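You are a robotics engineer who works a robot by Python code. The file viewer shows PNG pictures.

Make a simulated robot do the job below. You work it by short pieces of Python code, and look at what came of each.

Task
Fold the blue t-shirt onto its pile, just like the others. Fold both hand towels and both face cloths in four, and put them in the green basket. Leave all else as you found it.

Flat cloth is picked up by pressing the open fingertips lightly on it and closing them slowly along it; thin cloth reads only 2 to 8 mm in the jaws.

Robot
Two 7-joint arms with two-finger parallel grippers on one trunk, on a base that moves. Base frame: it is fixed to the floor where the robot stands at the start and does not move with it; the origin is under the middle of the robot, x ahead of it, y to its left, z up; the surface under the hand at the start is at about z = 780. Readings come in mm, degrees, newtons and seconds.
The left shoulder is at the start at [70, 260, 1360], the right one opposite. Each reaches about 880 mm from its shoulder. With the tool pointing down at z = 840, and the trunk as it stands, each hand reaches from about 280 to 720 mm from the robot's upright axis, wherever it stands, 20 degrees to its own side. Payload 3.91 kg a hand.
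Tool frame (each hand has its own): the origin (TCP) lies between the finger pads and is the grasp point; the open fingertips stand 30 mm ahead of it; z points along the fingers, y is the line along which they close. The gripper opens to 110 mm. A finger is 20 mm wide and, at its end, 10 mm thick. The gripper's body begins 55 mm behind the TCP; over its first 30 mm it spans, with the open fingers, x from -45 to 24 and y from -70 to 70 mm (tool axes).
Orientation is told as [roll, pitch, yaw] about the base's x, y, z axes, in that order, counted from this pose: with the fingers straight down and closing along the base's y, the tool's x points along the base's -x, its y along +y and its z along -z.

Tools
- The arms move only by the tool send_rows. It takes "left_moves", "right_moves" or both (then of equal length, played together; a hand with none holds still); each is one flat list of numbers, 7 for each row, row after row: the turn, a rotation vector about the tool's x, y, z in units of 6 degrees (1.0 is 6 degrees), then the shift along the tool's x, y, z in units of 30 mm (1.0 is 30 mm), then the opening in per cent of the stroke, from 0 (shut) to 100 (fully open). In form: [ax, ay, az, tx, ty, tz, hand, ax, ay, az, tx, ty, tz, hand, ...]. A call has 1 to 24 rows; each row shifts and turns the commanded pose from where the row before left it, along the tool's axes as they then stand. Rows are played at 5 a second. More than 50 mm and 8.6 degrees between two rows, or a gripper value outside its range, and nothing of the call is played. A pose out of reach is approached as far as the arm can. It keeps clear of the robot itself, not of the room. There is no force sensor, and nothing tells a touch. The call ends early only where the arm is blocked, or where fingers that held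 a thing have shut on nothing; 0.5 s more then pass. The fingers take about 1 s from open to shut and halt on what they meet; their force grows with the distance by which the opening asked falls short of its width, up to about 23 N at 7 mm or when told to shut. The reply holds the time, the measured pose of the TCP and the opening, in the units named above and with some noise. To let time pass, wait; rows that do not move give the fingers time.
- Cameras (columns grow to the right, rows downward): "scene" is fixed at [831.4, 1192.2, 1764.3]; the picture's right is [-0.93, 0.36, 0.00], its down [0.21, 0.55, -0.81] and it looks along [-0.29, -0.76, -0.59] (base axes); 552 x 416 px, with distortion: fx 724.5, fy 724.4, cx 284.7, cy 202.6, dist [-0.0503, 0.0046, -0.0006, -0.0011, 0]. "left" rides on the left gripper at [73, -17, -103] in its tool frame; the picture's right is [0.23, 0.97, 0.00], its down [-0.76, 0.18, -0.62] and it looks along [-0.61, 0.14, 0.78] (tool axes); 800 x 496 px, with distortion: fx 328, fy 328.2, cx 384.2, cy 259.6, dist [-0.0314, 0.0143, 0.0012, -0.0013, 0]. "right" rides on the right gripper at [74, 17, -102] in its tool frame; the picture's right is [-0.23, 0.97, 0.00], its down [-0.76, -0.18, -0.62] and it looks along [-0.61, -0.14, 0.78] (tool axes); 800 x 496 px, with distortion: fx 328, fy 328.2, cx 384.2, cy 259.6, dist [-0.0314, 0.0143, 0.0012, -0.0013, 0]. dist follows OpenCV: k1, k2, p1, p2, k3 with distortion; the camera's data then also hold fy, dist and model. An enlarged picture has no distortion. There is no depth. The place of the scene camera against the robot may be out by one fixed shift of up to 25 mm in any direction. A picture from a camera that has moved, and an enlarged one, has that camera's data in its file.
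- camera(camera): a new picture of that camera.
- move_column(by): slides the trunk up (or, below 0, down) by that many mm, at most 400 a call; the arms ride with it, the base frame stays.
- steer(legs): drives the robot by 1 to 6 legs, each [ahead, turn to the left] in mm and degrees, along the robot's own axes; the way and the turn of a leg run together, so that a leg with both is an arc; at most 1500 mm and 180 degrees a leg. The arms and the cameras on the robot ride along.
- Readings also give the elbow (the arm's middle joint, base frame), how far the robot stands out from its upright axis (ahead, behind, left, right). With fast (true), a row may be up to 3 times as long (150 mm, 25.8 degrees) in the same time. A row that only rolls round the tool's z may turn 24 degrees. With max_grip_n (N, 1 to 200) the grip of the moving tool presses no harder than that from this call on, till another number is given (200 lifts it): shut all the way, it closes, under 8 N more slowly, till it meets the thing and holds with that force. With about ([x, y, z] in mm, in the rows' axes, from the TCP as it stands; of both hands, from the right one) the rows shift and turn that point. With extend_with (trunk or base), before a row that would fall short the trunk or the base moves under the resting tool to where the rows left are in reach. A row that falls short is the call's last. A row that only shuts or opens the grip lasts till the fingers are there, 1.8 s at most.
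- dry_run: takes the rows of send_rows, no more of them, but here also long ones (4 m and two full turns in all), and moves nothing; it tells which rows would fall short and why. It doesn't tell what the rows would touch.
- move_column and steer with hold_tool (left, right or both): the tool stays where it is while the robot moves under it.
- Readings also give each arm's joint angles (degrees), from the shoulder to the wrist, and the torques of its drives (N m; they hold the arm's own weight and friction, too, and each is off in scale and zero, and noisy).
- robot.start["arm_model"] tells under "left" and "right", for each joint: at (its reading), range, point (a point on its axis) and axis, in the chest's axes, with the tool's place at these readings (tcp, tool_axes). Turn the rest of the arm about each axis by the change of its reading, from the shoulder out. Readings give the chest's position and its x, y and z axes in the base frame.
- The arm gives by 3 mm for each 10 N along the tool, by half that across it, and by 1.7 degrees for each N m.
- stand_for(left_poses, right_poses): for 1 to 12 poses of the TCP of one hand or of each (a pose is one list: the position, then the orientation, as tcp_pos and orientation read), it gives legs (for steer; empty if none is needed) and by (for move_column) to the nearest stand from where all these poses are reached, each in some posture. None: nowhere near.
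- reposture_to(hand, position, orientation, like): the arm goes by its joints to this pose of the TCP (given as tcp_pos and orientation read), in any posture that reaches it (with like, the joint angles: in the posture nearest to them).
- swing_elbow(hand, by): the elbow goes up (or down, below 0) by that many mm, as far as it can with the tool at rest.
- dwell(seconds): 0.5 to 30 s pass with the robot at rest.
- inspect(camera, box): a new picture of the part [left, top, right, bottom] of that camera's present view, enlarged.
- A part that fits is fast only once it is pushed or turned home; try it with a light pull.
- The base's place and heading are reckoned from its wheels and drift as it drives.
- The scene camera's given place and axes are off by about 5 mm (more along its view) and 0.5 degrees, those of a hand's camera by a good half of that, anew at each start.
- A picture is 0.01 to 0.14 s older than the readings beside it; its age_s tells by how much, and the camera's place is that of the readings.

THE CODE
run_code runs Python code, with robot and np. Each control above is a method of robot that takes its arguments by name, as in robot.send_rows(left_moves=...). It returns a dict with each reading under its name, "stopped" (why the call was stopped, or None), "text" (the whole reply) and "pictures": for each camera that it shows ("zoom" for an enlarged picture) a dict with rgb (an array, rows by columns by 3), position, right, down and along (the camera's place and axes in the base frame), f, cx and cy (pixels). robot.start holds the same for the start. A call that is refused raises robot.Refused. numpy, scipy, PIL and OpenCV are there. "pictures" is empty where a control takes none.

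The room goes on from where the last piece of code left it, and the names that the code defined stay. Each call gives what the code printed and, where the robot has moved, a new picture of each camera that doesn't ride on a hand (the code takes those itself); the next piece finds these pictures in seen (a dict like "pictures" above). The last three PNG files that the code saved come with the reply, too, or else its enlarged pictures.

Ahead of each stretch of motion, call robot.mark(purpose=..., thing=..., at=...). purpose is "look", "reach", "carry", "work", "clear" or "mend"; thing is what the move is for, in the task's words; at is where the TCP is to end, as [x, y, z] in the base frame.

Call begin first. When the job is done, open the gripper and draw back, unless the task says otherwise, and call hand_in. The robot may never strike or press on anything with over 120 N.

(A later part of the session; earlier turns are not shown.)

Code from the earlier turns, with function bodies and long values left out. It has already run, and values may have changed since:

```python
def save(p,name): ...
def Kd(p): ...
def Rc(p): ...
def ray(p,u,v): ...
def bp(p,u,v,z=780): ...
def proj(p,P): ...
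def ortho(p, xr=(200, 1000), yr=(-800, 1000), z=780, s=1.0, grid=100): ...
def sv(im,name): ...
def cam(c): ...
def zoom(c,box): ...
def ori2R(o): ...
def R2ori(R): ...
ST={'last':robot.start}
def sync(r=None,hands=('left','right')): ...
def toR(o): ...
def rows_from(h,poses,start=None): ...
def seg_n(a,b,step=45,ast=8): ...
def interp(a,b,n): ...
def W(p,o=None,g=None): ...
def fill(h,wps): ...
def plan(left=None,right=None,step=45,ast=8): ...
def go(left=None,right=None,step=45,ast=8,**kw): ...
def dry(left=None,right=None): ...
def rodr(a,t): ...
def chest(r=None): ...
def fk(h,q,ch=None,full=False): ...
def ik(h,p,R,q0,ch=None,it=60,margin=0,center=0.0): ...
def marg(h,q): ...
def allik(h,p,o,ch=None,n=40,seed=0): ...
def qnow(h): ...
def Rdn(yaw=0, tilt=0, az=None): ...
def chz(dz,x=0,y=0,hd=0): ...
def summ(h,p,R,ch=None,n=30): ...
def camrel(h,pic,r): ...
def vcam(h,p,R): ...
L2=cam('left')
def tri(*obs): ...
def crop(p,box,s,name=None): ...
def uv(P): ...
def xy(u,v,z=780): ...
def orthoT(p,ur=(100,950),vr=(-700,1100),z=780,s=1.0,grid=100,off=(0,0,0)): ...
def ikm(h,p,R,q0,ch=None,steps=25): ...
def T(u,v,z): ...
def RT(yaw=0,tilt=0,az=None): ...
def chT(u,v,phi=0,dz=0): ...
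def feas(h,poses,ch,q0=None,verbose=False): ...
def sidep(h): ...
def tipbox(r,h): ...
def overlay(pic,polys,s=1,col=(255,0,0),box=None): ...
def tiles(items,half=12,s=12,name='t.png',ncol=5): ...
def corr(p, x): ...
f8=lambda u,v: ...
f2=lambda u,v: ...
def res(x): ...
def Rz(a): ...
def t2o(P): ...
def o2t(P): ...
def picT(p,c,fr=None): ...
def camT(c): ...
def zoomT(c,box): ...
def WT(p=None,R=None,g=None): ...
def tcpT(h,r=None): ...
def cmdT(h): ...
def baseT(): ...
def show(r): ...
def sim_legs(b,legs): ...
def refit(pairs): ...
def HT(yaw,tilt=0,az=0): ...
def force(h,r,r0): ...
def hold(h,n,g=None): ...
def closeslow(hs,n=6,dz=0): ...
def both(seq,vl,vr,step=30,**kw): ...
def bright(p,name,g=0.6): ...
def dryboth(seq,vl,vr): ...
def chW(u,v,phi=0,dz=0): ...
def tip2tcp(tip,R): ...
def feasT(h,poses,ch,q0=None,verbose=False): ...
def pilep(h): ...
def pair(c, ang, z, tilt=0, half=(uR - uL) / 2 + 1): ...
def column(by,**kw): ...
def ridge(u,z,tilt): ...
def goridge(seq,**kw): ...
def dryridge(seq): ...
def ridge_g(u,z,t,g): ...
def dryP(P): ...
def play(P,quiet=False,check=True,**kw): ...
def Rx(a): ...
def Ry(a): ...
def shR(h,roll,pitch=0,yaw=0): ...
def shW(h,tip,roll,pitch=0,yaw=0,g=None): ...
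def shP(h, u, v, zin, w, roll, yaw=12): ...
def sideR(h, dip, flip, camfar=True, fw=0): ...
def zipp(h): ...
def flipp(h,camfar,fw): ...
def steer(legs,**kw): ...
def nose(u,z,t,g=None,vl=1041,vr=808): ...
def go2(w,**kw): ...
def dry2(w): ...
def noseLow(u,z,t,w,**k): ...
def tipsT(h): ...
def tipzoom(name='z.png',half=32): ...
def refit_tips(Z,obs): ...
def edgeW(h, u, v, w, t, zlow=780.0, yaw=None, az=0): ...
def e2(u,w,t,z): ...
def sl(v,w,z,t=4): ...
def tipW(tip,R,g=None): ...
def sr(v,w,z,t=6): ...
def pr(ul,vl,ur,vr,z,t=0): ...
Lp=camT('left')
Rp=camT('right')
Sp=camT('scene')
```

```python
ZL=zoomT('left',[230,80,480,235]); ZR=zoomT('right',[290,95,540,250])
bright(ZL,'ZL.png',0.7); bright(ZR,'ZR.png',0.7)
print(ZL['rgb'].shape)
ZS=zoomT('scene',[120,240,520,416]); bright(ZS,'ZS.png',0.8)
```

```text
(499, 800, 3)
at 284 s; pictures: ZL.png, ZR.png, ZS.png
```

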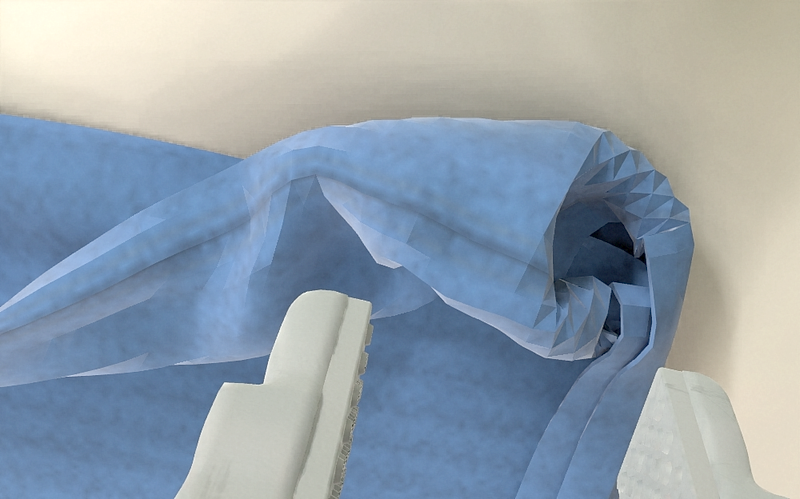

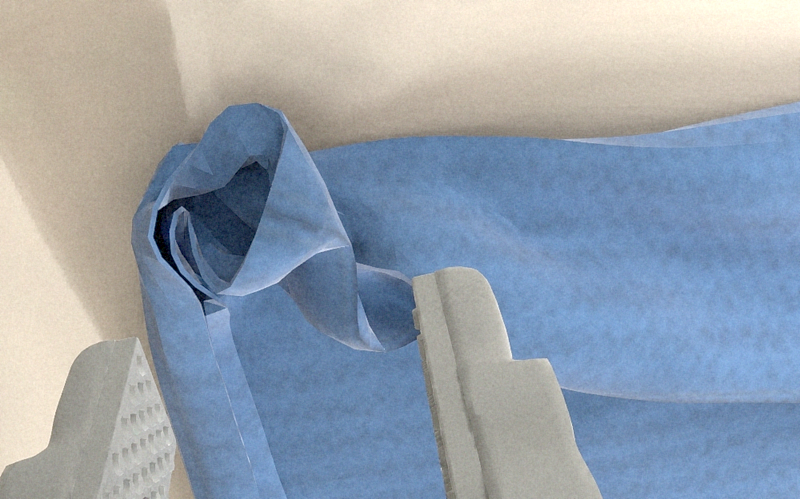

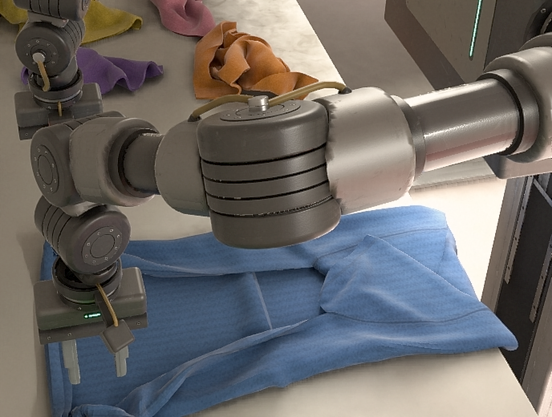

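```python
for z in (795,805,815):
    print(z,'L corner',bp(ZL,555,277,z).round(),'L seam',bp(ZL,480,250,z).round(),bp(ZL,310,170,z).round(),'edges',bp(ZL,520,125,z).round(),bp(ZL,520,345,z).round(),'| R corner',bp(ZR,262,222,z).round(),bp(ZR,345,250,z).round(),bp(ZR,250,105,z).round(),bp(ZR,225,295,z).round())
oL=ortho(Lp,(400,760),(400,660),790,2.0,50); oR=ortho(Rp,(400,760),(160,420),790,2.0,50)
sv(np.hstack([oL,oR]),'o.png')
```

```text
795 L corner [644. 561. 795.] L seam [624. 564. 795.] [581. 573. 795.] edges [626. 594. 795.] [640. 541. 795.] | R corner [635. 257. 795.] [616. 269. 795.] [630. 229. 795.] [649. 274. 795.]
805 L corner [642. 565. 805.] L seam [623. 568. 805.] [582. 577. 805.] edges [626. 597. 805.] [638. 546. 805.] | R corner [633. 253. 805.] [615. 265. 805.] [629. 226. 805.] [647. 269. 805.]
815 L corner [641. 569. 815.] L seam [623. 571. 815.] [583. 580. 815.] edges [625. 599. 815.] [637. 551. 815.] | R corner [632. 249. 815.] [615. 260. 815.] [628. 223. 815.] [645. 265. 815.]
at 284 s; pictures: o.png
```

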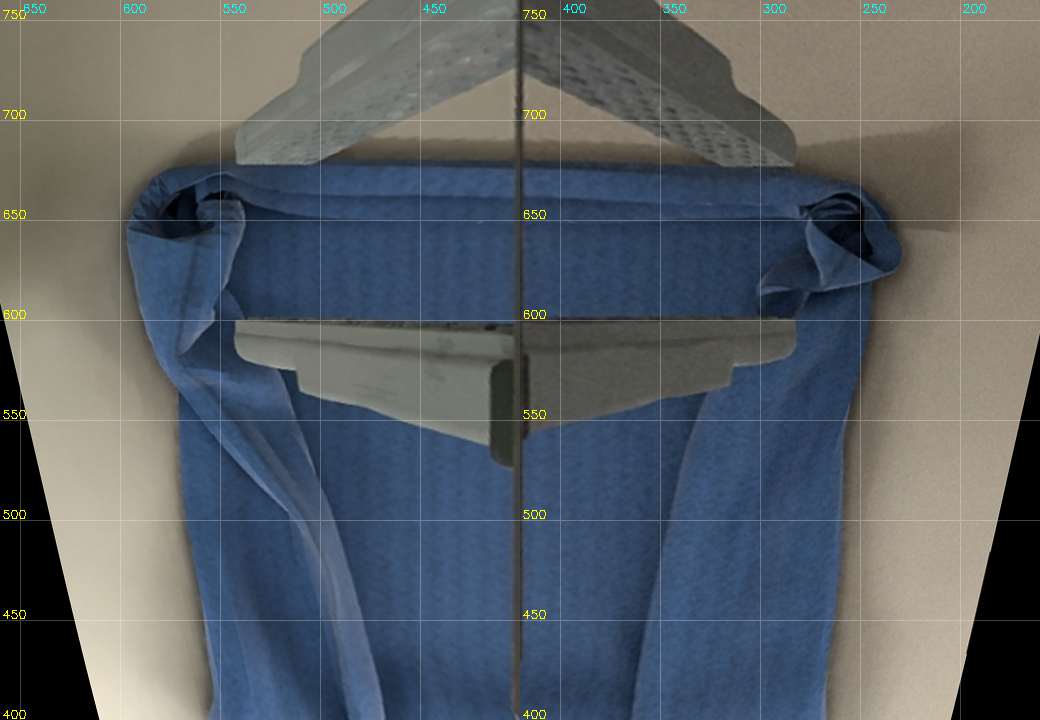

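```python
def lean(yaw,tv,tu=0):
    # fingers point towards +v by tv, towards +u by tu
    return Ry(-tu)@Rx(tv)@HT(yaw)
print(lean(0,30)[:,2],lean(0,0,10)[:,2])
dry(left=[tipW([630,567,860],HT(-9),50),tipW([630,567,793],HT(-9),50),tipW([700,520,830],lean(0,15)),tipW([725,440,790],lean(0,35))])
dry(right=[tipW([624,259,860],HT(-20),50),tipW([624,259,793],HT(-20),50),tipW([700,300,830],lean(0,-15)),tipW([725,376,790],lean(0,-35))])
print(ST['last']['left_joint angles'],ST['last']['right_joint angles'])
```

```text
[ 0.   0.5 -0.9] [ 0.2  0.  -1. ]
left hand would fall short: row 3, 4 (row 3: joint 3 at its end (1 is at the shoulder); short by 16.0 mm and 3.0 degrees; no clear posture reaches the last pose from here; it does with the base 600.0 mm ahead and 0.0 to the left and the trunk moved by 150.0; with extend_with the robot looks for a place from which the rows are in reach)
right hand would fall short: row 3, 4 (row 3: joint 3 at its end (1 is at the shoulder); short by 18.0 mm and 5.0 degrees; no clear posture reaches the last pose from here; it does with the base 600.0 mm ahead and 0.0 to the left and the trunk moved by 150.0; with extend_with the robot looks for a place from which the rows are in reach)
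[95.8, 17.6, -118.7, 83.2, -63.5, 8.5, 66.0] [96.0, 16.6, -119.0, 82.9, -63.5, 9.0, 67.1]
at 284 s; pictures: scene
```

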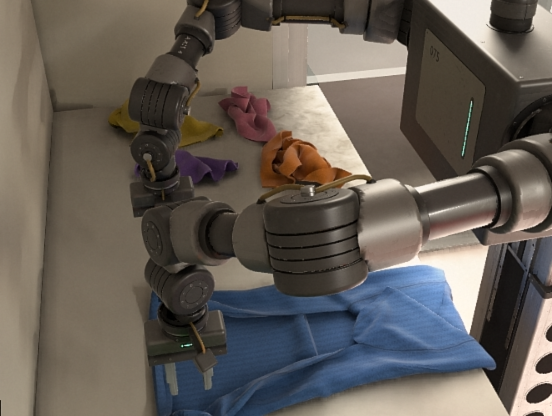

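```python
print(ST['last']['text'][:1200])
for bu in (49,90):
  for dz in (0,-60,-120,-180):
    out=[]
    for tv,tu in ((0,0),(0,15),(15,15),(25,15),(25,25),(35,25)):
        R=lean(0,tv,tu)
        out.append(feasT('left',[(tip2tcp([725,440,790],R),R)],chW(bu,408.6,0,dz),q0=ST['last']['left_joint angles'])[0])
    print(bu,dz,out)
```

```text
t: 284.1
left_tcp_pos: [712.7, 476.1, 941.6]
left_orientation: [0.2, -0.2, -98.9]
left_opening: 39.1
left_joint angles: [95.8, 17.6, -118.7, 83.2, -63.5, 8.5, 66.0]
left_joint torques: [21.44, 0.02, 3.75, -2.45, -0.07, -0.25, 0.24]
left_elbow: [603.0, 663.0, 1305.0]
right_tcp_pos: [658.7, 126.2, 942.0]
right_orientation: [0.0, 0.0, 81.2]
right_opening: 39.4
right_joint angles: [96.0, 16.6, -119.0, 82.9, -63.5, 9.0, 67.1]
right_joint torques: [24.58, -0.2, 7.14, -1.77, 0.14, 0.08, 0.0]
right_elbow: [500.0, -20.0, 1306.0]
trunk travel left (down, up): [-792.0, 148.0]
robot x, y, heading: [118.3, 385.2, -8.8]
stands out: [630.0, 280.0, 430.0, 420.0]
chest position: [116.1, 384.6, 1282.1]
chest axes: [[0.9887, -0.1501, 0.0007], [0.1501, 0.9887, 0.0], [-0.0007, 0.0001, 1.0]]
49 0 [-132, -4, -42, -91, -90, -110]
49 -60 [-50, 6, 1, -34, -6, -60]
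49 -120 [6, 14, 10, 0, 9, -14]
49 -180 [8, 17, 10, 6, 11, 4]
90 0 [-13, 17, 4, -52, -7, -39]
90 -60 [9, 20, 12, 4, 11, -10]
90 -120 [5, 20, 10, 9, 11, 7]
90 -180 [10, 17, 7, 8, 1, 8]
at 284 s; pictures: none, as the robot has not moved
```

```python
robot.mark(purpose='mend',thing='blue t-shirt hem corners',at=t2o([620,567,875]).tolist())
column(-60)
RL=lean(-9,0,15); RR=lean(-20,0,15)
r=go([tipW([616,568,848],RL,52)],[tipW([612,262,848],RR,52)],ast=8)
L2=camT('left'); R2=camT('right')
bright(L2,'L.png',0.75); bright(R2,'R.png',0.75)
```

```text
Traceback (most recent call last):
  File "code107", line 5, in <module>
    r=go([tipW([616,568,848],RL,52)],[tipW([612,262,848],RR,52)],ast=8)
  File "code4", line 67, in go
    def go(left=None,right=None,step=45,ast=8,**kw): return play(plan(left,right,step,ast),**kw)
                                                            ~~~~^^^^^^^^^^^^^^^^^^^^^^^^^^^^^^^^
  File "code55", line 11, in play
    if not ok: raise RuntimeError('not played: '+t)
               ^^^^^^^^^^^^^^^^^^^^^^^^^^^^^^^^^^^^
RuntimeError: not played: right hand would fall short: row 14 (row 14: joint 5, 7 at its end (1 is at the shoulder); short by 3.0 mm and 7.0 degrees; another posture of the arm reaches the last pose; with extend_with the robot looks for a place from which the rows are in reach)
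at 285 s; pictures: scene
```

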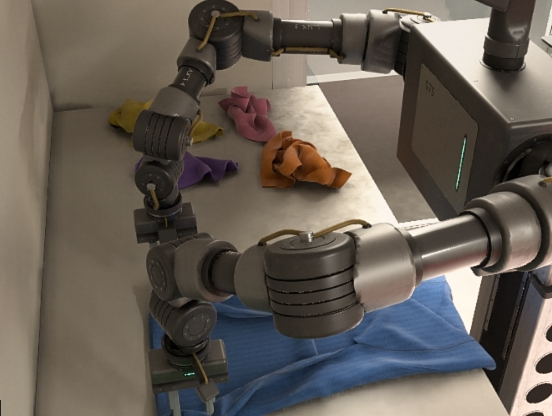

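```python
RL=lean(-9,0,15); RR=lean(152,0,15)
dry(left=[tipW([616,568,848],RL,52),tipW([630,567,793],RL),tipW([700,520,830],lean(-5,12,18)),tipW([725,440,790],lean(0,25,22))])
dry(right=[tipW([612,262,848],RR,52),tipW([624,259,793],RR),tipW([700,300,830],lean(170,-12,18)),tipW([725,376,790],lean(180,-25,22))])
dry(left=[tipW([616,568,848],lean(-189,0,15),52),tipW([630,567,793],lean(-189,0,15)),tipW([700,520,830],lean(-185,12,18)),tipW([725,440,790],lean(-180,25,22))]);
```

```text
left hand would fall short: row 4 (row 4: the arm would meet the robot's body; short by 9.0 mm and 1.0 degrees; another posture of the arm reaches the last pose; with extend_with the robot looks for a place from which the rows are in reach)
right hand would fall short: row 4 (row 4: joint 2 at its end (1 is at the shoulder); short by 30.0 mm and 5.0 degrees; another posture of the arm reaches the last pose; with extend_with the robot looks for a place from which the rows are in reach)
left hand would fall short: row 4 (row 4: joint 2 at its end (1 is at the shoulder); short by 31.0 mm and 5.0 degrees; another posture of the arm reaches the last pose; with extend_with the robot looks for a place from which the rows are in reach)
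at 285 s; pictures: scene
```

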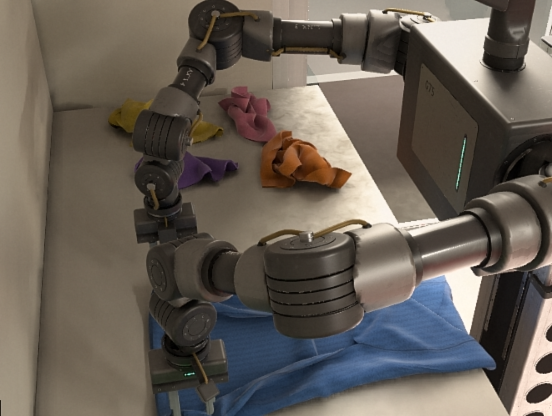

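```python
dry(right=[tipW([612,262,848],RR,52),tipW([624,259,793],RR),tipW([700,300,830],lean(170,-5,18)),tipW([725,376,790],lean(180,-12,20))])
r=go([tipW([616,568,848],RL,52)],[tipW([612,262,848],RR,52)],ast=8)
L2=camT('left'); R2=camT('right')
bright(L2,'L.png',0.75); bright(R2,'R.png',0.75)
```

```text
every row is in reach
  left [608.2 568.2 876.6] [  2.4 -14.9  -9.5] open 58.1 q [  88   22 -106   97  -70  -18  155] tq [19.7  0.8  4.4 -1.1  0.1 -0.4  0.2]
  right [604.6 262.  876.3] [ -7.2  13.3 151.3] open 57.5 q [  98   16 -123  100  -56  -12   20] tq [23.1 -0.4  7.4 -1.7  0.3 -0.2  0. ]
  t 288.8 base [ 48.8 408.6  -0. ] chest z 1223.6 stopped: None
at 289 s; pictures: scene, L.png, R.png
```

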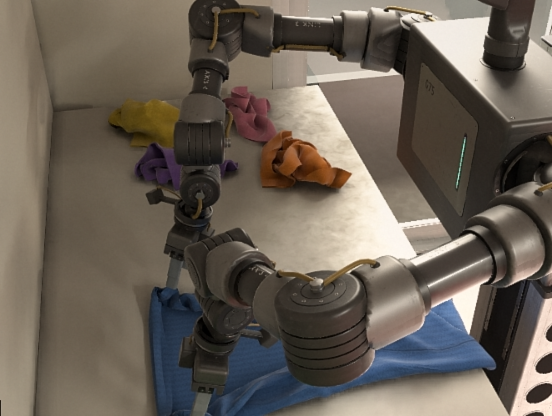

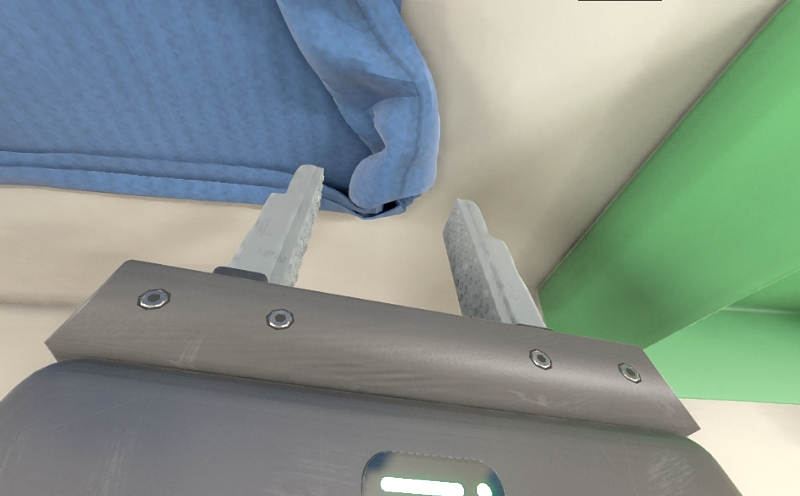

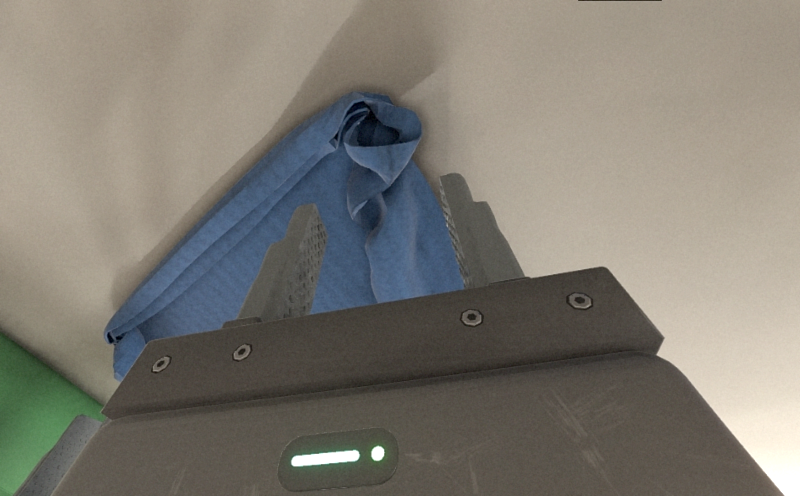

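```python
ZL2=zoomT('left',[290,70,530,230]); ZR2=zoomT('right',[270,80,510,240])
bright(ZL2,'ZL.png',0.8); bright(ZR2,'ZR.png',0.65)
for nm,Z,Z0,pts in (('L',ZL2,ZL,[(555,277),(310,170)]),('R',ZR2,ZR,[(262,222),(345,250),(385,350)])):
    for p in pts:
        print(nm,p,[(z,proj(Z,np.array([bp(Z0,*p,z)]))[0].round().tolist()) for z in (795,805,815,825)])
```

```text
L (555, 277) [(795, [288.0, 329.0]), (805, [307.0, 358.0]), (815, [326.0, 389.0]), (825, [348.0, 422.0])]
L (310, 170) [(795, [386.0, 3.0]), (805, [410.0, 43.0]), (815, [435.0, 87.0]), (825, [462.0, 133.0])]
R (262, 222) [(795, [357.0, 223.0]), (805, [367.0, 224.0]), (815, [378.0, 224.0]), (825, [391.0, 224.0])]
R (345, 250) [(795, [372.0, 338.0]), (805, [382.0, 340.0]), (815, [393.0, 342.0]), (825, [405.0, 344.0])]
R (385, 350) [(795, [279.0, 443.0]), (805, [287.0, 445.0]), (815, [296.0, 449.0]), (825, [306.0, 452.0])]
at 289 s; pictures: ZL.png, ZR.png
```

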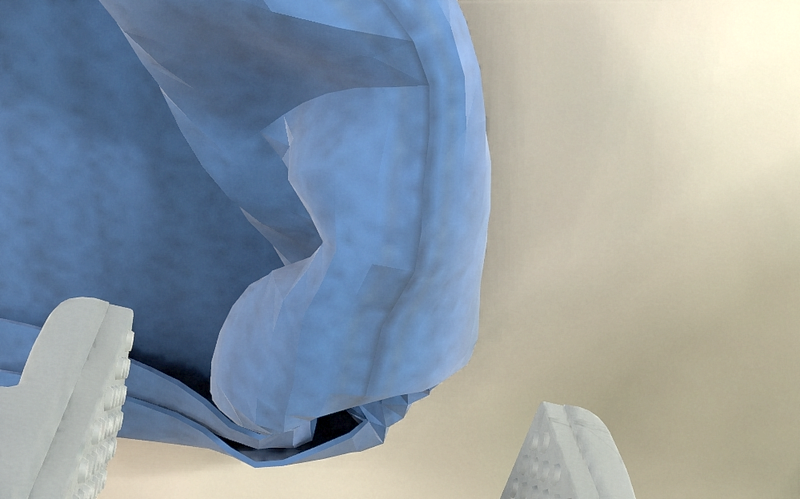

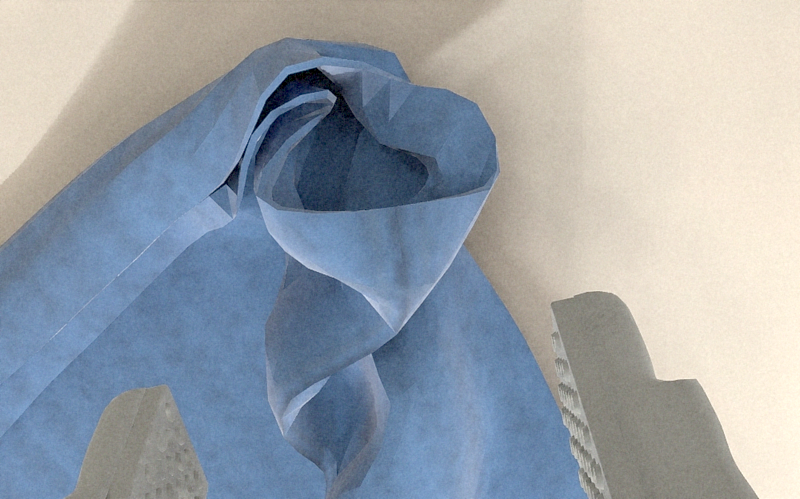

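```python
print(tri((ZL,555,277),(ZL2,362,400)),tri((ZR,262,222),(ZR2,397,208)),tri((ZR,285,115),(ZR2,497,175)),tri((ZR,225,295),(ZR2,260,205)),tri((ZL,560,360),(ZL2,215,370)),tri((ZL,600,132),(ZL2,470,365)))
robot.mark(purpose='mend',thing='blue t-shirt hem corners',at=t2o([618,571,835]).tolist())
r=go([tipW([626,571,805],RL,60)],[tipW([630,249,808],RR,56)],step=25,quiet=True)
r=closeslow(('left','right'),5)
L3=camT('left'); R3=camT('right')
bright(L3,'L.png',0.75); bright(R3,'R.png',0.7)
```

```text
(array([638.4, 573.9, 821.8]), [2.1, 2.1]) (array([631.1, 242.6, 829.6]), [1.2, 1.2]) (array([623.7, 231.4, 797. ]), [1.3, 1.3]) (array([646.5, 264.5, 814.1]), [1.3, 1.3]) (array([648.4, 546.1, 804.9]), [1.7, 1.7]) (array([643.9, 598.1, 801.4]), [0.5, 0.5])
  left [618.6 571.4 833.4] [  2.4 -14.8  -9.5] open 3.4 q [  83   21 -107   91  -65  -20  149] tq [20.6  0.5  4.3 -0.7  0.1 -0.4  0.3]
  right [623.  249.4 836.7] [ -7.2  13.2 151.3] open 3.1 q [  93   16 -125   92  -52  -13   13] tq [23.  -0.1  7.  -1.9  0.3 -0.1 -0. ]
  t 298.2 base [ 48.8 408.6  -0. ] chest z 1223.6 stopped: None
at 298 s; pictures: scene, L.png, R.png
```

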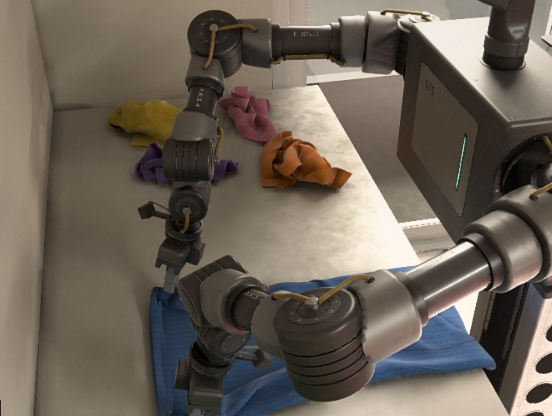

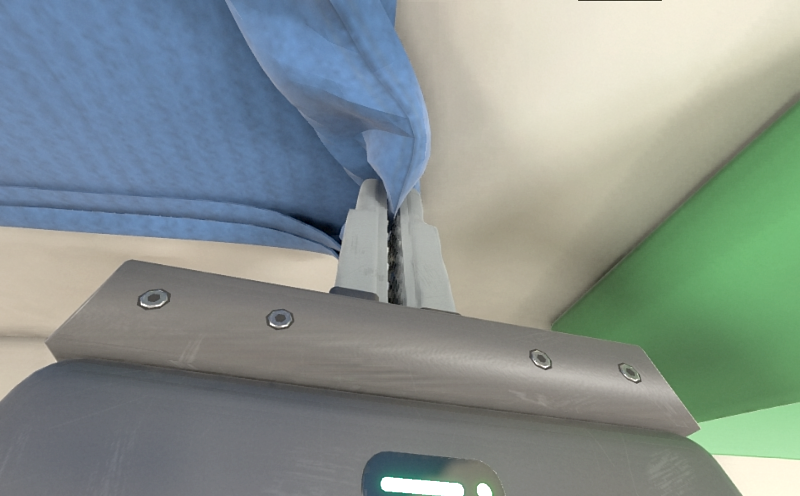

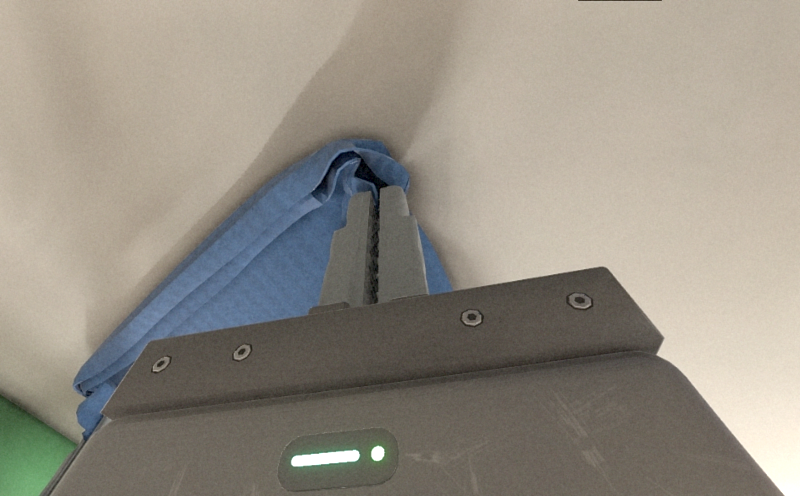

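```python
robot.mark(purpose='mend',thing='blue t-shirt hem corners',at=t2o([705,535,860]).tolist())
r=go([tipW([665,562,838],lean(-5,0,16)),tipW([712,535,835],lean(0,4,18))],[tipW([665,256,840],lean(165,0,16)),tipW([712,281,835],lean(178,-4,18))],step=22)
L3=camT('left'); R3=camT('right')
bright(L3,'L.png',0.75); bright(R3,'R.png',0.7)
```

```text
left [703.4 532.9 862.8] [  4.1 -18.2  -0. ] open 3.4 q [  86    9 -107   67  -67  -15  150] tq [22.3  0.7  3.7 -2.2  0.3 -0.5  0.2]
  right [703.4 282.6 862.1] [  3.1  18.2 177.8] open 3.1 q [  93    6 -124   71  -56   -5  -19] tq [26.1  0.1  6.3 -2.7  0.3 -0.2  0. ]
  t 300.7 base [ 48.8 408.6  -0. ] chest z 1221.3 stopped: None
at 301 s; pictures: scene, L.png, R.png
```

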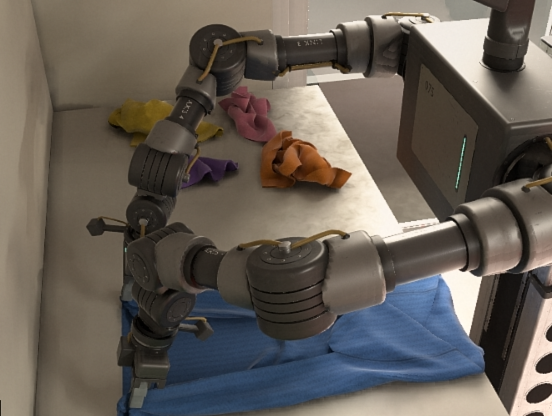

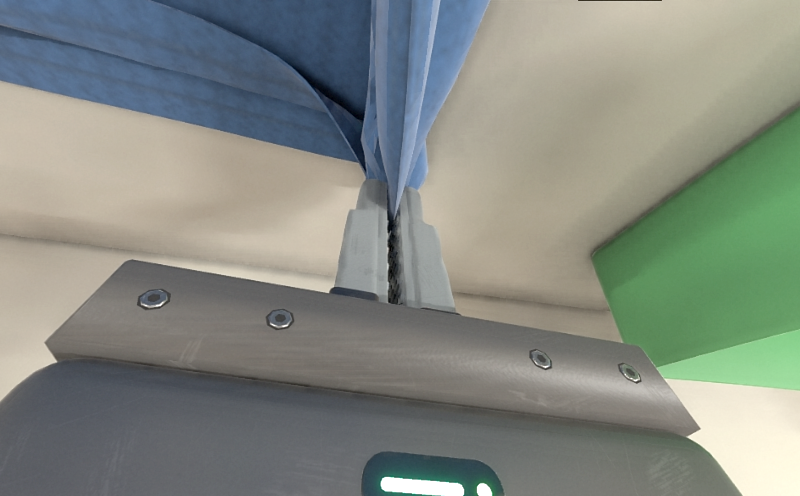

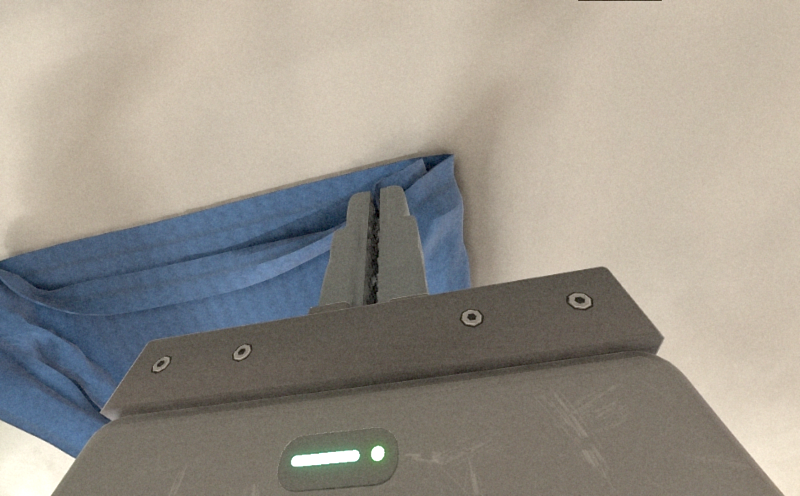

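```python
oL=ortho(L3,(500,800),(330,630),783,1.7,50); oR=ortho(R3,(500,800),(200,620),783,1.7,50)
sv(np.hstack([oL,oR]),'o.png')
ZR3=zoomT('right',[0,110,500,420]); bright(ZR3,'ZR.png',0.65)
ZL3=zoomT('left',[120,0,500,236]); bright(ZL3,'ZL.png',0.75)
```

```text
at 301 s; pictures: o.png, ZR.png, ZL.png
```

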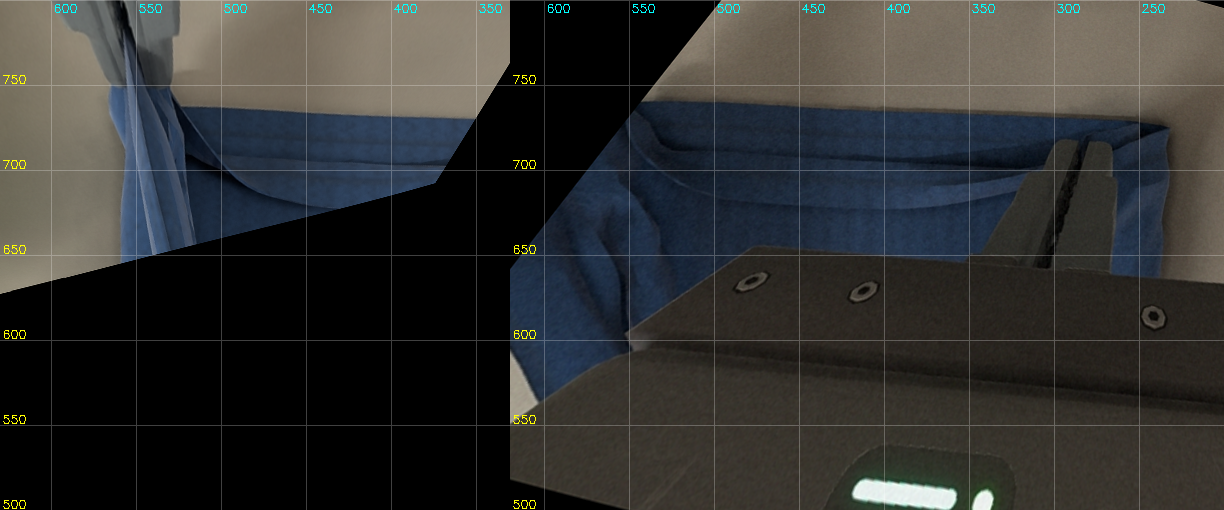

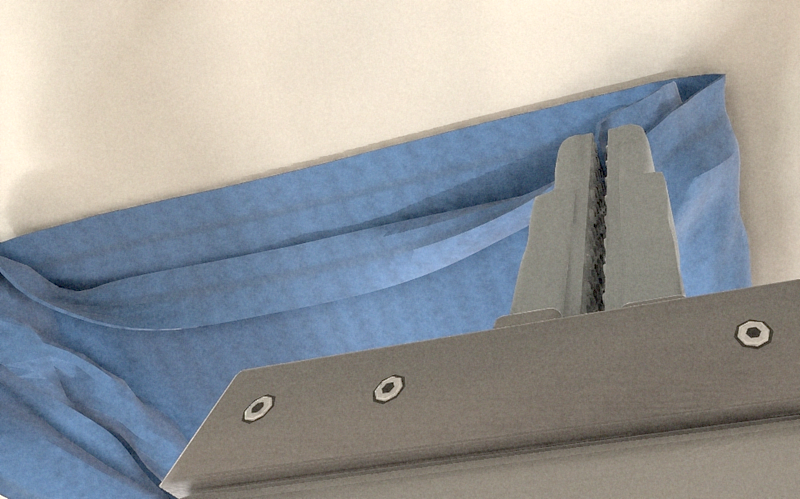

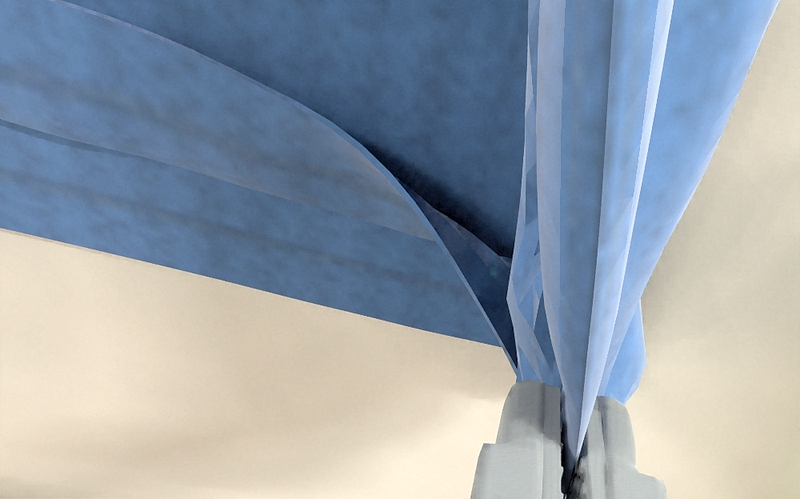

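```python
robot.mark(purpose='mend',thing='blue t-shirt left hem flap',at=t2o([714,456,820]).tolist())
r=go([tipW([718,497,828],lean(0,8,19)),tipW([723,470,808],lean(0,11,20)),tipW([724,461,795],lean(0,12,20))],
     [tipW([712,270,832],lean(178,0,18)),tipW([712,262,830],lean(178,2,18)),tipW([712,262,830],lean(178,2,18))],step=18)
L3=camT('left'); R3=camT('right')
oL=ortho(L3,(500,800),(330,630),783,1.7,50); oR=ortho(R3,(450,800),(200,620),783,1.7,50)
sv(np.hstack([np.pad(oL,((0,oR.shape[0]-oL.shape[0]),(0,0),(0,0))),oR]),'o.png')
bright(L3,'L.png',0.75); bright(R3,'R.png',0.7)
```

```text
left [714.3 455.4 821.6] [ 12.2 -20.   -0.3] open 3.4 q [  80  -13 -112   37  -68  -13  145] tq [22.  -1.8  1.9 -2.5  0.2 -0.6  0.3]
  right [703.5 261.  857.7] [ -2.6  18.1 178. ] open 3.1 q [  93   13 -123   75  -50   -5  -23] tq [25.   0.3  7.1 -2.9  0.6 -0.2  0. ]
  t 302.5 base [ 48.8 408.6  -0. ] chest z 1221.3 stopped: None
at 303 s; pictures: scene, o.png, L.png, R.png
```

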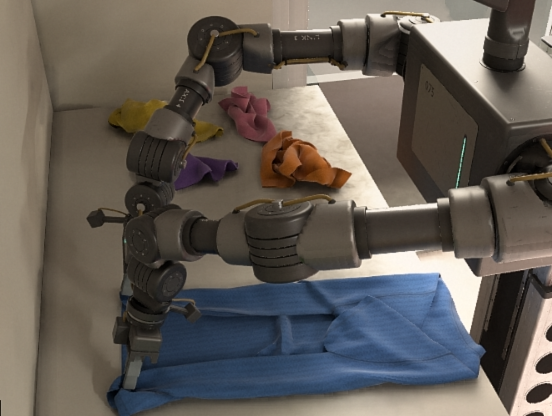

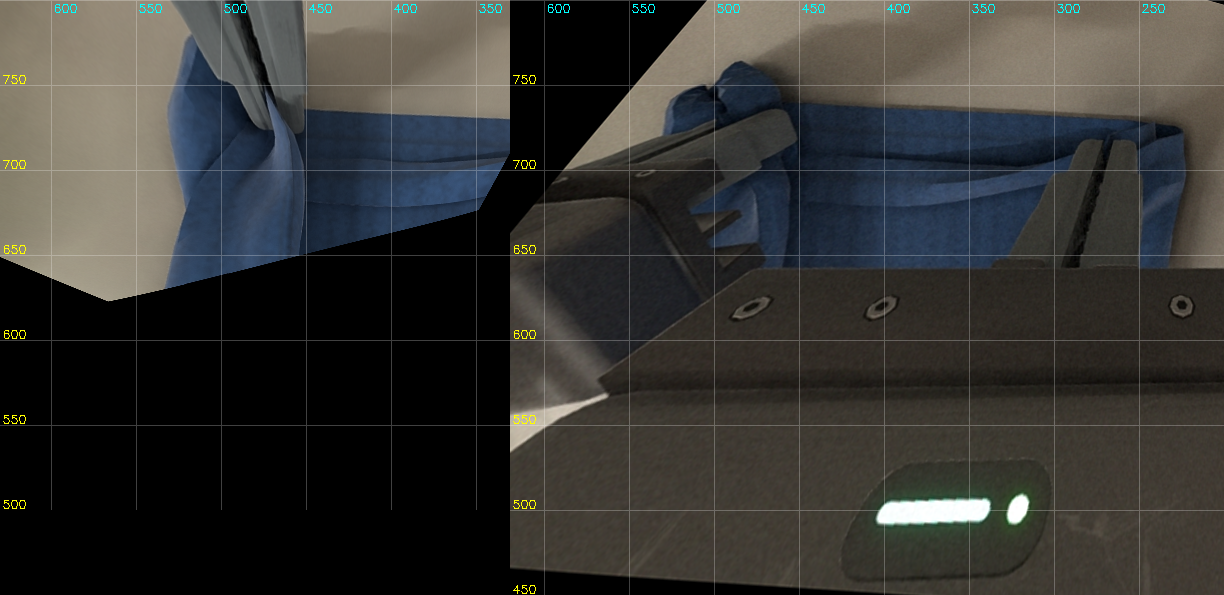

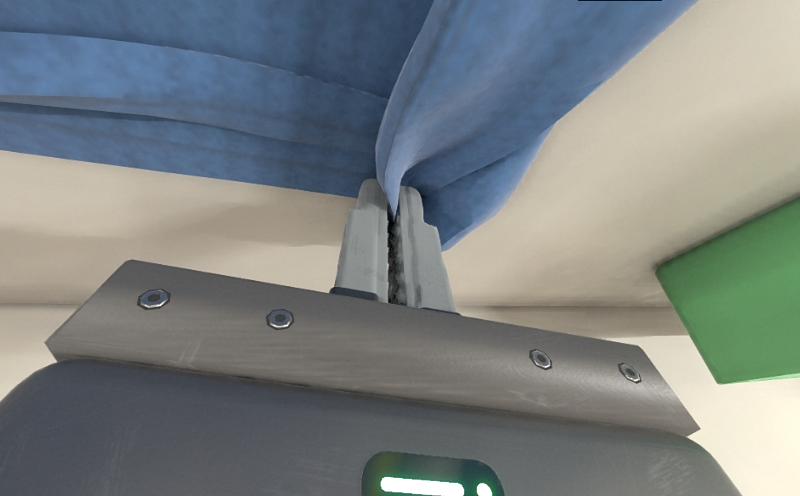

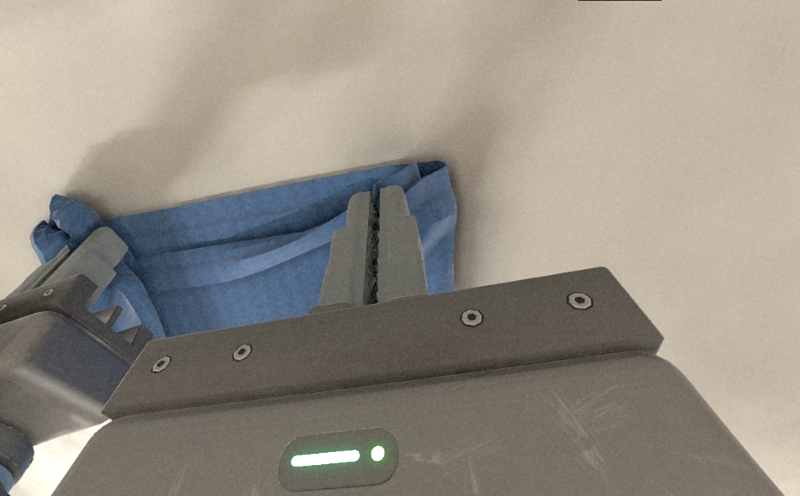

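```python
ZR3=zoomT('right',[0,170,200,300]); bright(ZR3,'ZR.png',0.6)
ZL3=zoomT('left',[330,40,660,260]); bright(ZL3,'ZL.png',0.75)
ZS3=zoomT('scene',[80,330,220,416]); bright(ZS3,'ZS.png',0.6)
```

```text
at 303 s; pictures: ZR.png, ZL.png, ZS.png
```

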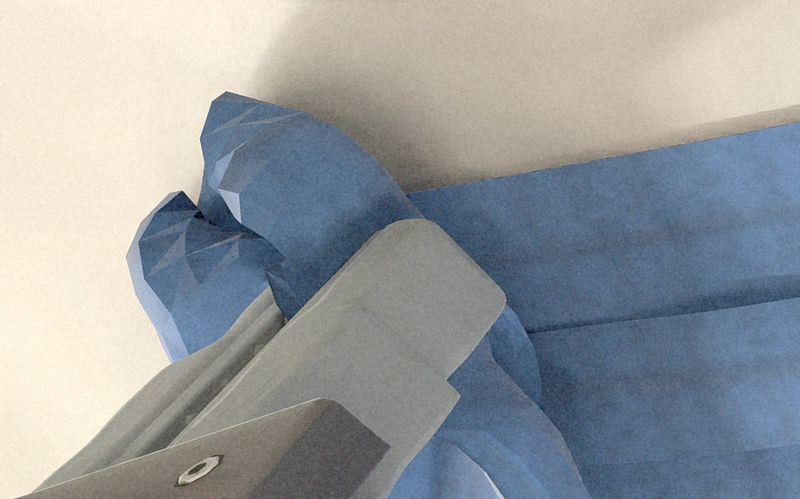

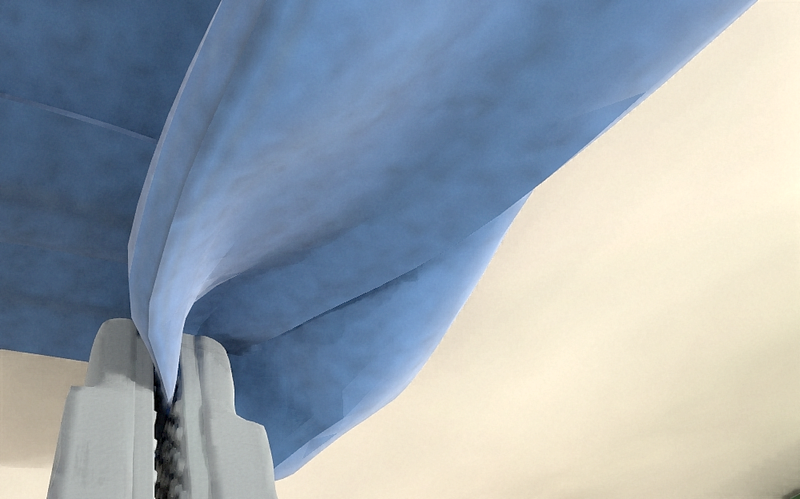

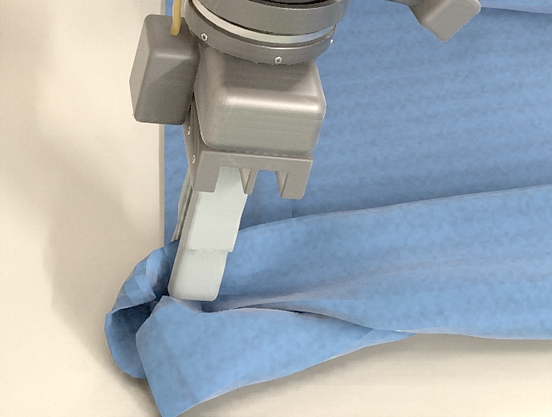

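```python
robot.mark(purpose='mend',thing='blue t-shirt left hem flap',at=t2o([690,560,900]).tolist())
r=go([tipW([714,467,797],lean(0,12,20),0),tipW([714,460,799],lean(0,12,20),18),tipW([714,455,803],lean(0,12,20),28),tipW([708,458,845],lean(-4,8,18),34),tipW([690,560,880],lean(-50,0,14),40)],step=[15,4,4,25,35])
L3=camT('left'); R3=camT('right')
ZR3=zoomT('right',[0,140,300,330]); bright(ZR3,'ZR.png',0.6)
bright(L3,'L.png',0.75)
ZS3=zoomT('scene',[80,260,330,416]); bright(ZS3,'ZS.png',0.7)
```

```text
left [683.6 560.9 908.5] [ 10.8  -8.9 -50.9] open 44.5 q [  95   15 -113   79  -64   -4  104] tq [22.  -0.5  4.  -2.9  0.1 -0.4  0.2]
  right [703.4 260.9 857.6] [ -2.6  18.1 178. ] open 3.1 q [  93   13 -123   75  -50   -5  -23] tq [26.4 -0.8  6.5 -2.9  0.5 -0.1 -0. ]
  t 306.2 base [ 48.8 408.6  -0. ] chest z 1221.4 stopped: None
at 306 s; pictures: scene, ZR.png, L.png, ZS.png
```

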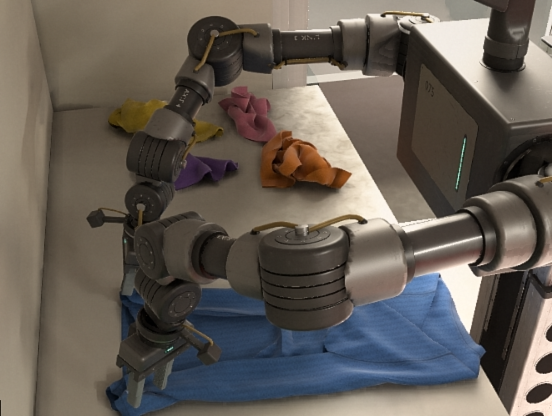

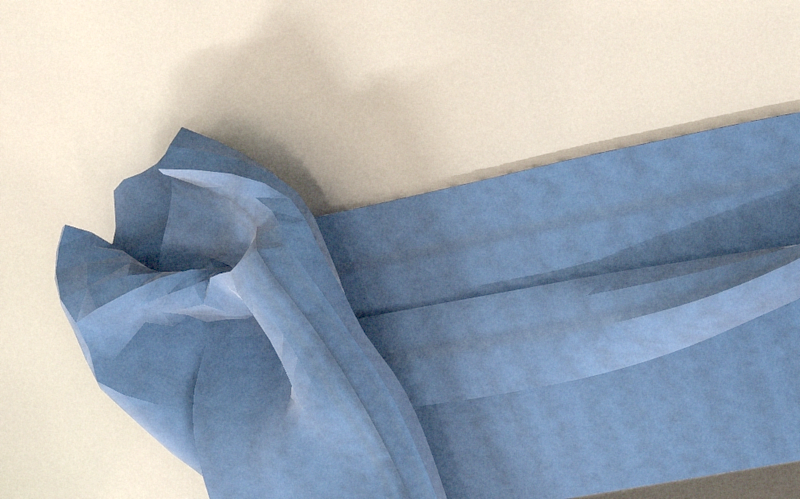

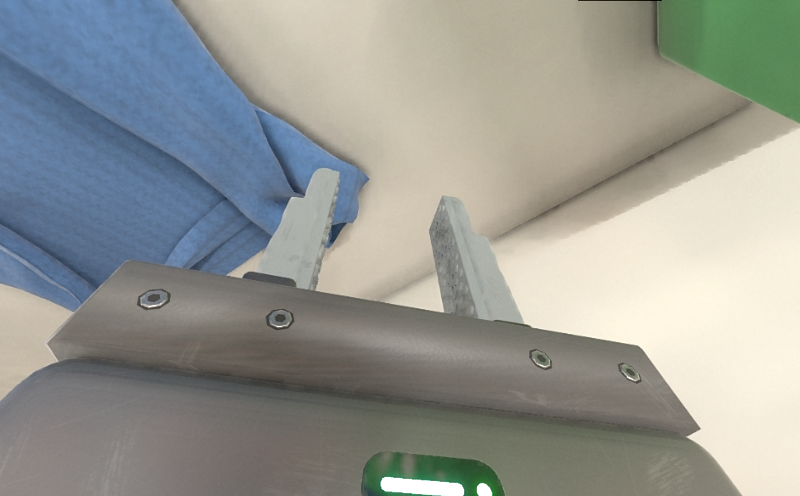

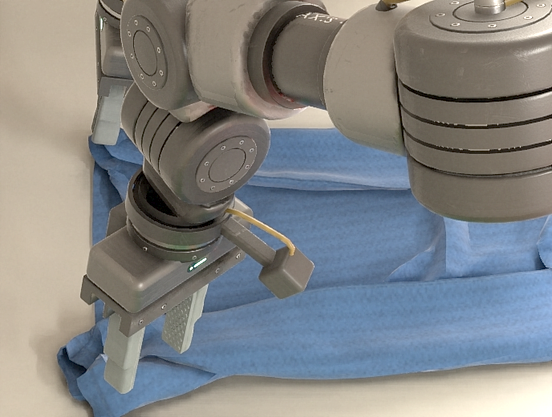

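```python
robot.mark(purpose='mend',thing='blue t-shirt right hem flap',at=t2o([702,350,828]).tolist())
r=go(right=[tipW([702,268,862],lean(179,0,18)),tipW([704,303,858],lean(180,-6,19)),tipW([708,330,835],lean(180,-11,20)),tipW([711,343,806],lean(180,-14,20))],step=16)
L3=camT('left'); R3=camT('right')
oR=ortho(R3,(450,800),(200,620),783,1.7,50); sv(oR,'o.png')
bright(R3,'R.png',0.7)
ZS3=zoomT('scene',[80,260,330,416]); bright(ZS3,'ZS.png',0.7)
```

```text
left [683.8 560.7 908.3] [ 10.8  -8.9 -50.9] open 44.5 q [  95   15 -113   79  -64   -4  104] tq [22.5  0.9  4.2 -2.5  0.1 -0.3  0.2]
  right [701.8 350.2 832.2] [ 13.8  20.  179.9] open 3.1 q [  85  -11 -122   48  -67   -7  -22] tq [25.4 -0.4  4.2 -3.   0.1 -0.3  0.1]
  t 309.0 base [ 48.8 408.6  -0. ] chest z 1221.8 stopped: None
at 309 s; pictures: scene, o.png, R.png, ZS.png
```

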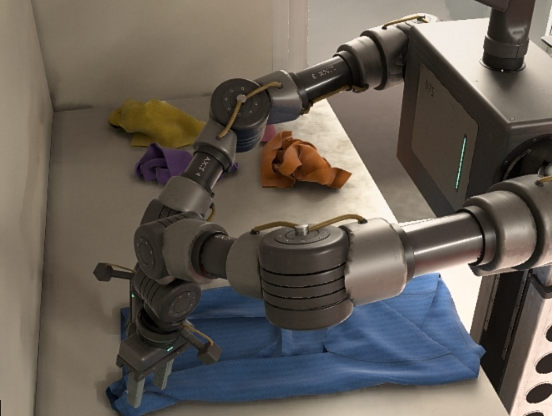

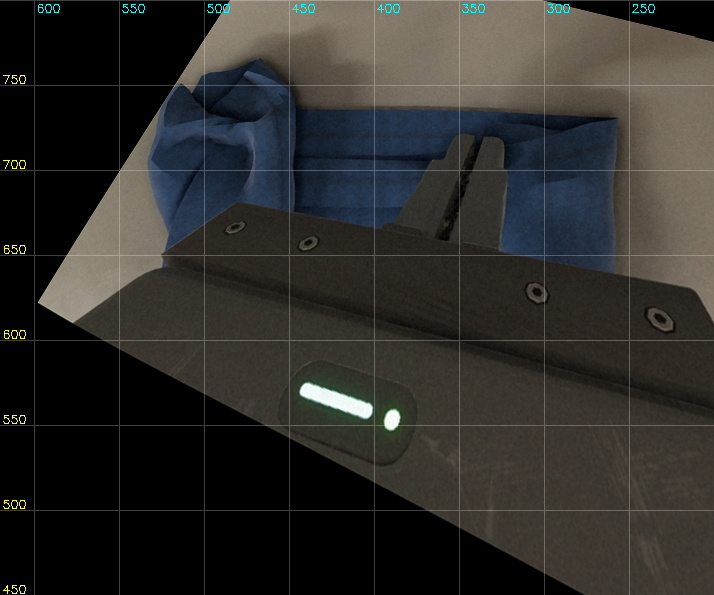

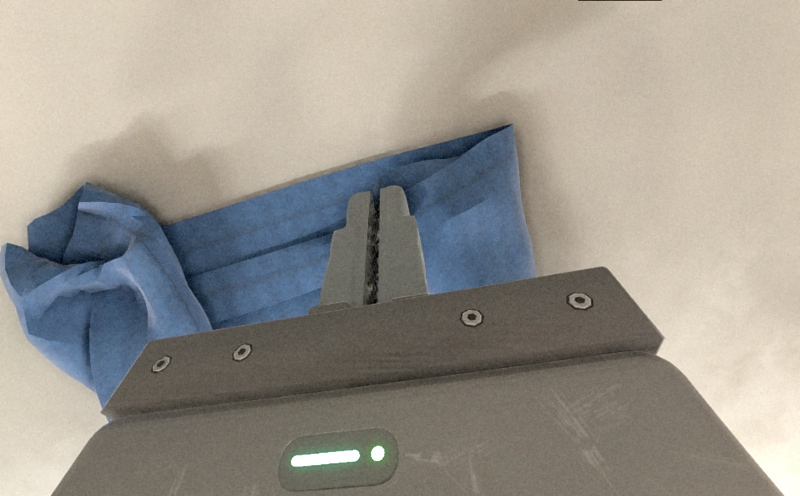

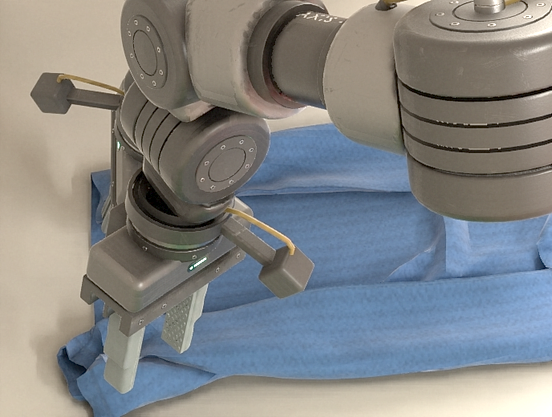

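```python
r=go(right=[tipW([714,356,795],lean(180,-12,20),0),tipW([714,363,796],lean(180,-10,20),16),tipW([714,368,799],lean(180,-9,20),26),tipW([712,366,835],lean(180,-5,18),32)],step=[15,4,4,25])
R4=camT('right'); ZR4=zoomT('right',[0,120,260,330]); bright(ZR4,'ZR.png',0.6)
ZL4=zoomT('left',[150,60,420,260]); bright(ZL4,'ZL.png',0.8)
sv(ortho(R4,(600,800),(220,580),790,2.2,50),'o.png')
```

```text
left [683.7 560.8 908.3] [ 10.7  -8.9 -50.9] open 44.5 q [  95   15 -113   79  -64   -4  104] tq [22.3  0.1  4.  -2.7  0.1 -0.4  0.3]
  right [703.4 368.8 862.5] [  5.   18.2 179.7] open 35.0 q [  89   -6 -117   56  -64   -5  -23] tq [24.9 -1.2  5.7 -3.4  0.2 -0.1 -0. ]
  t 311.2 base [ 48.8 408.6  -0. ] chest z 1221.8 stopped: None
at 311 s; pictures: scene, ZR.png, ZL.png, o.png
```

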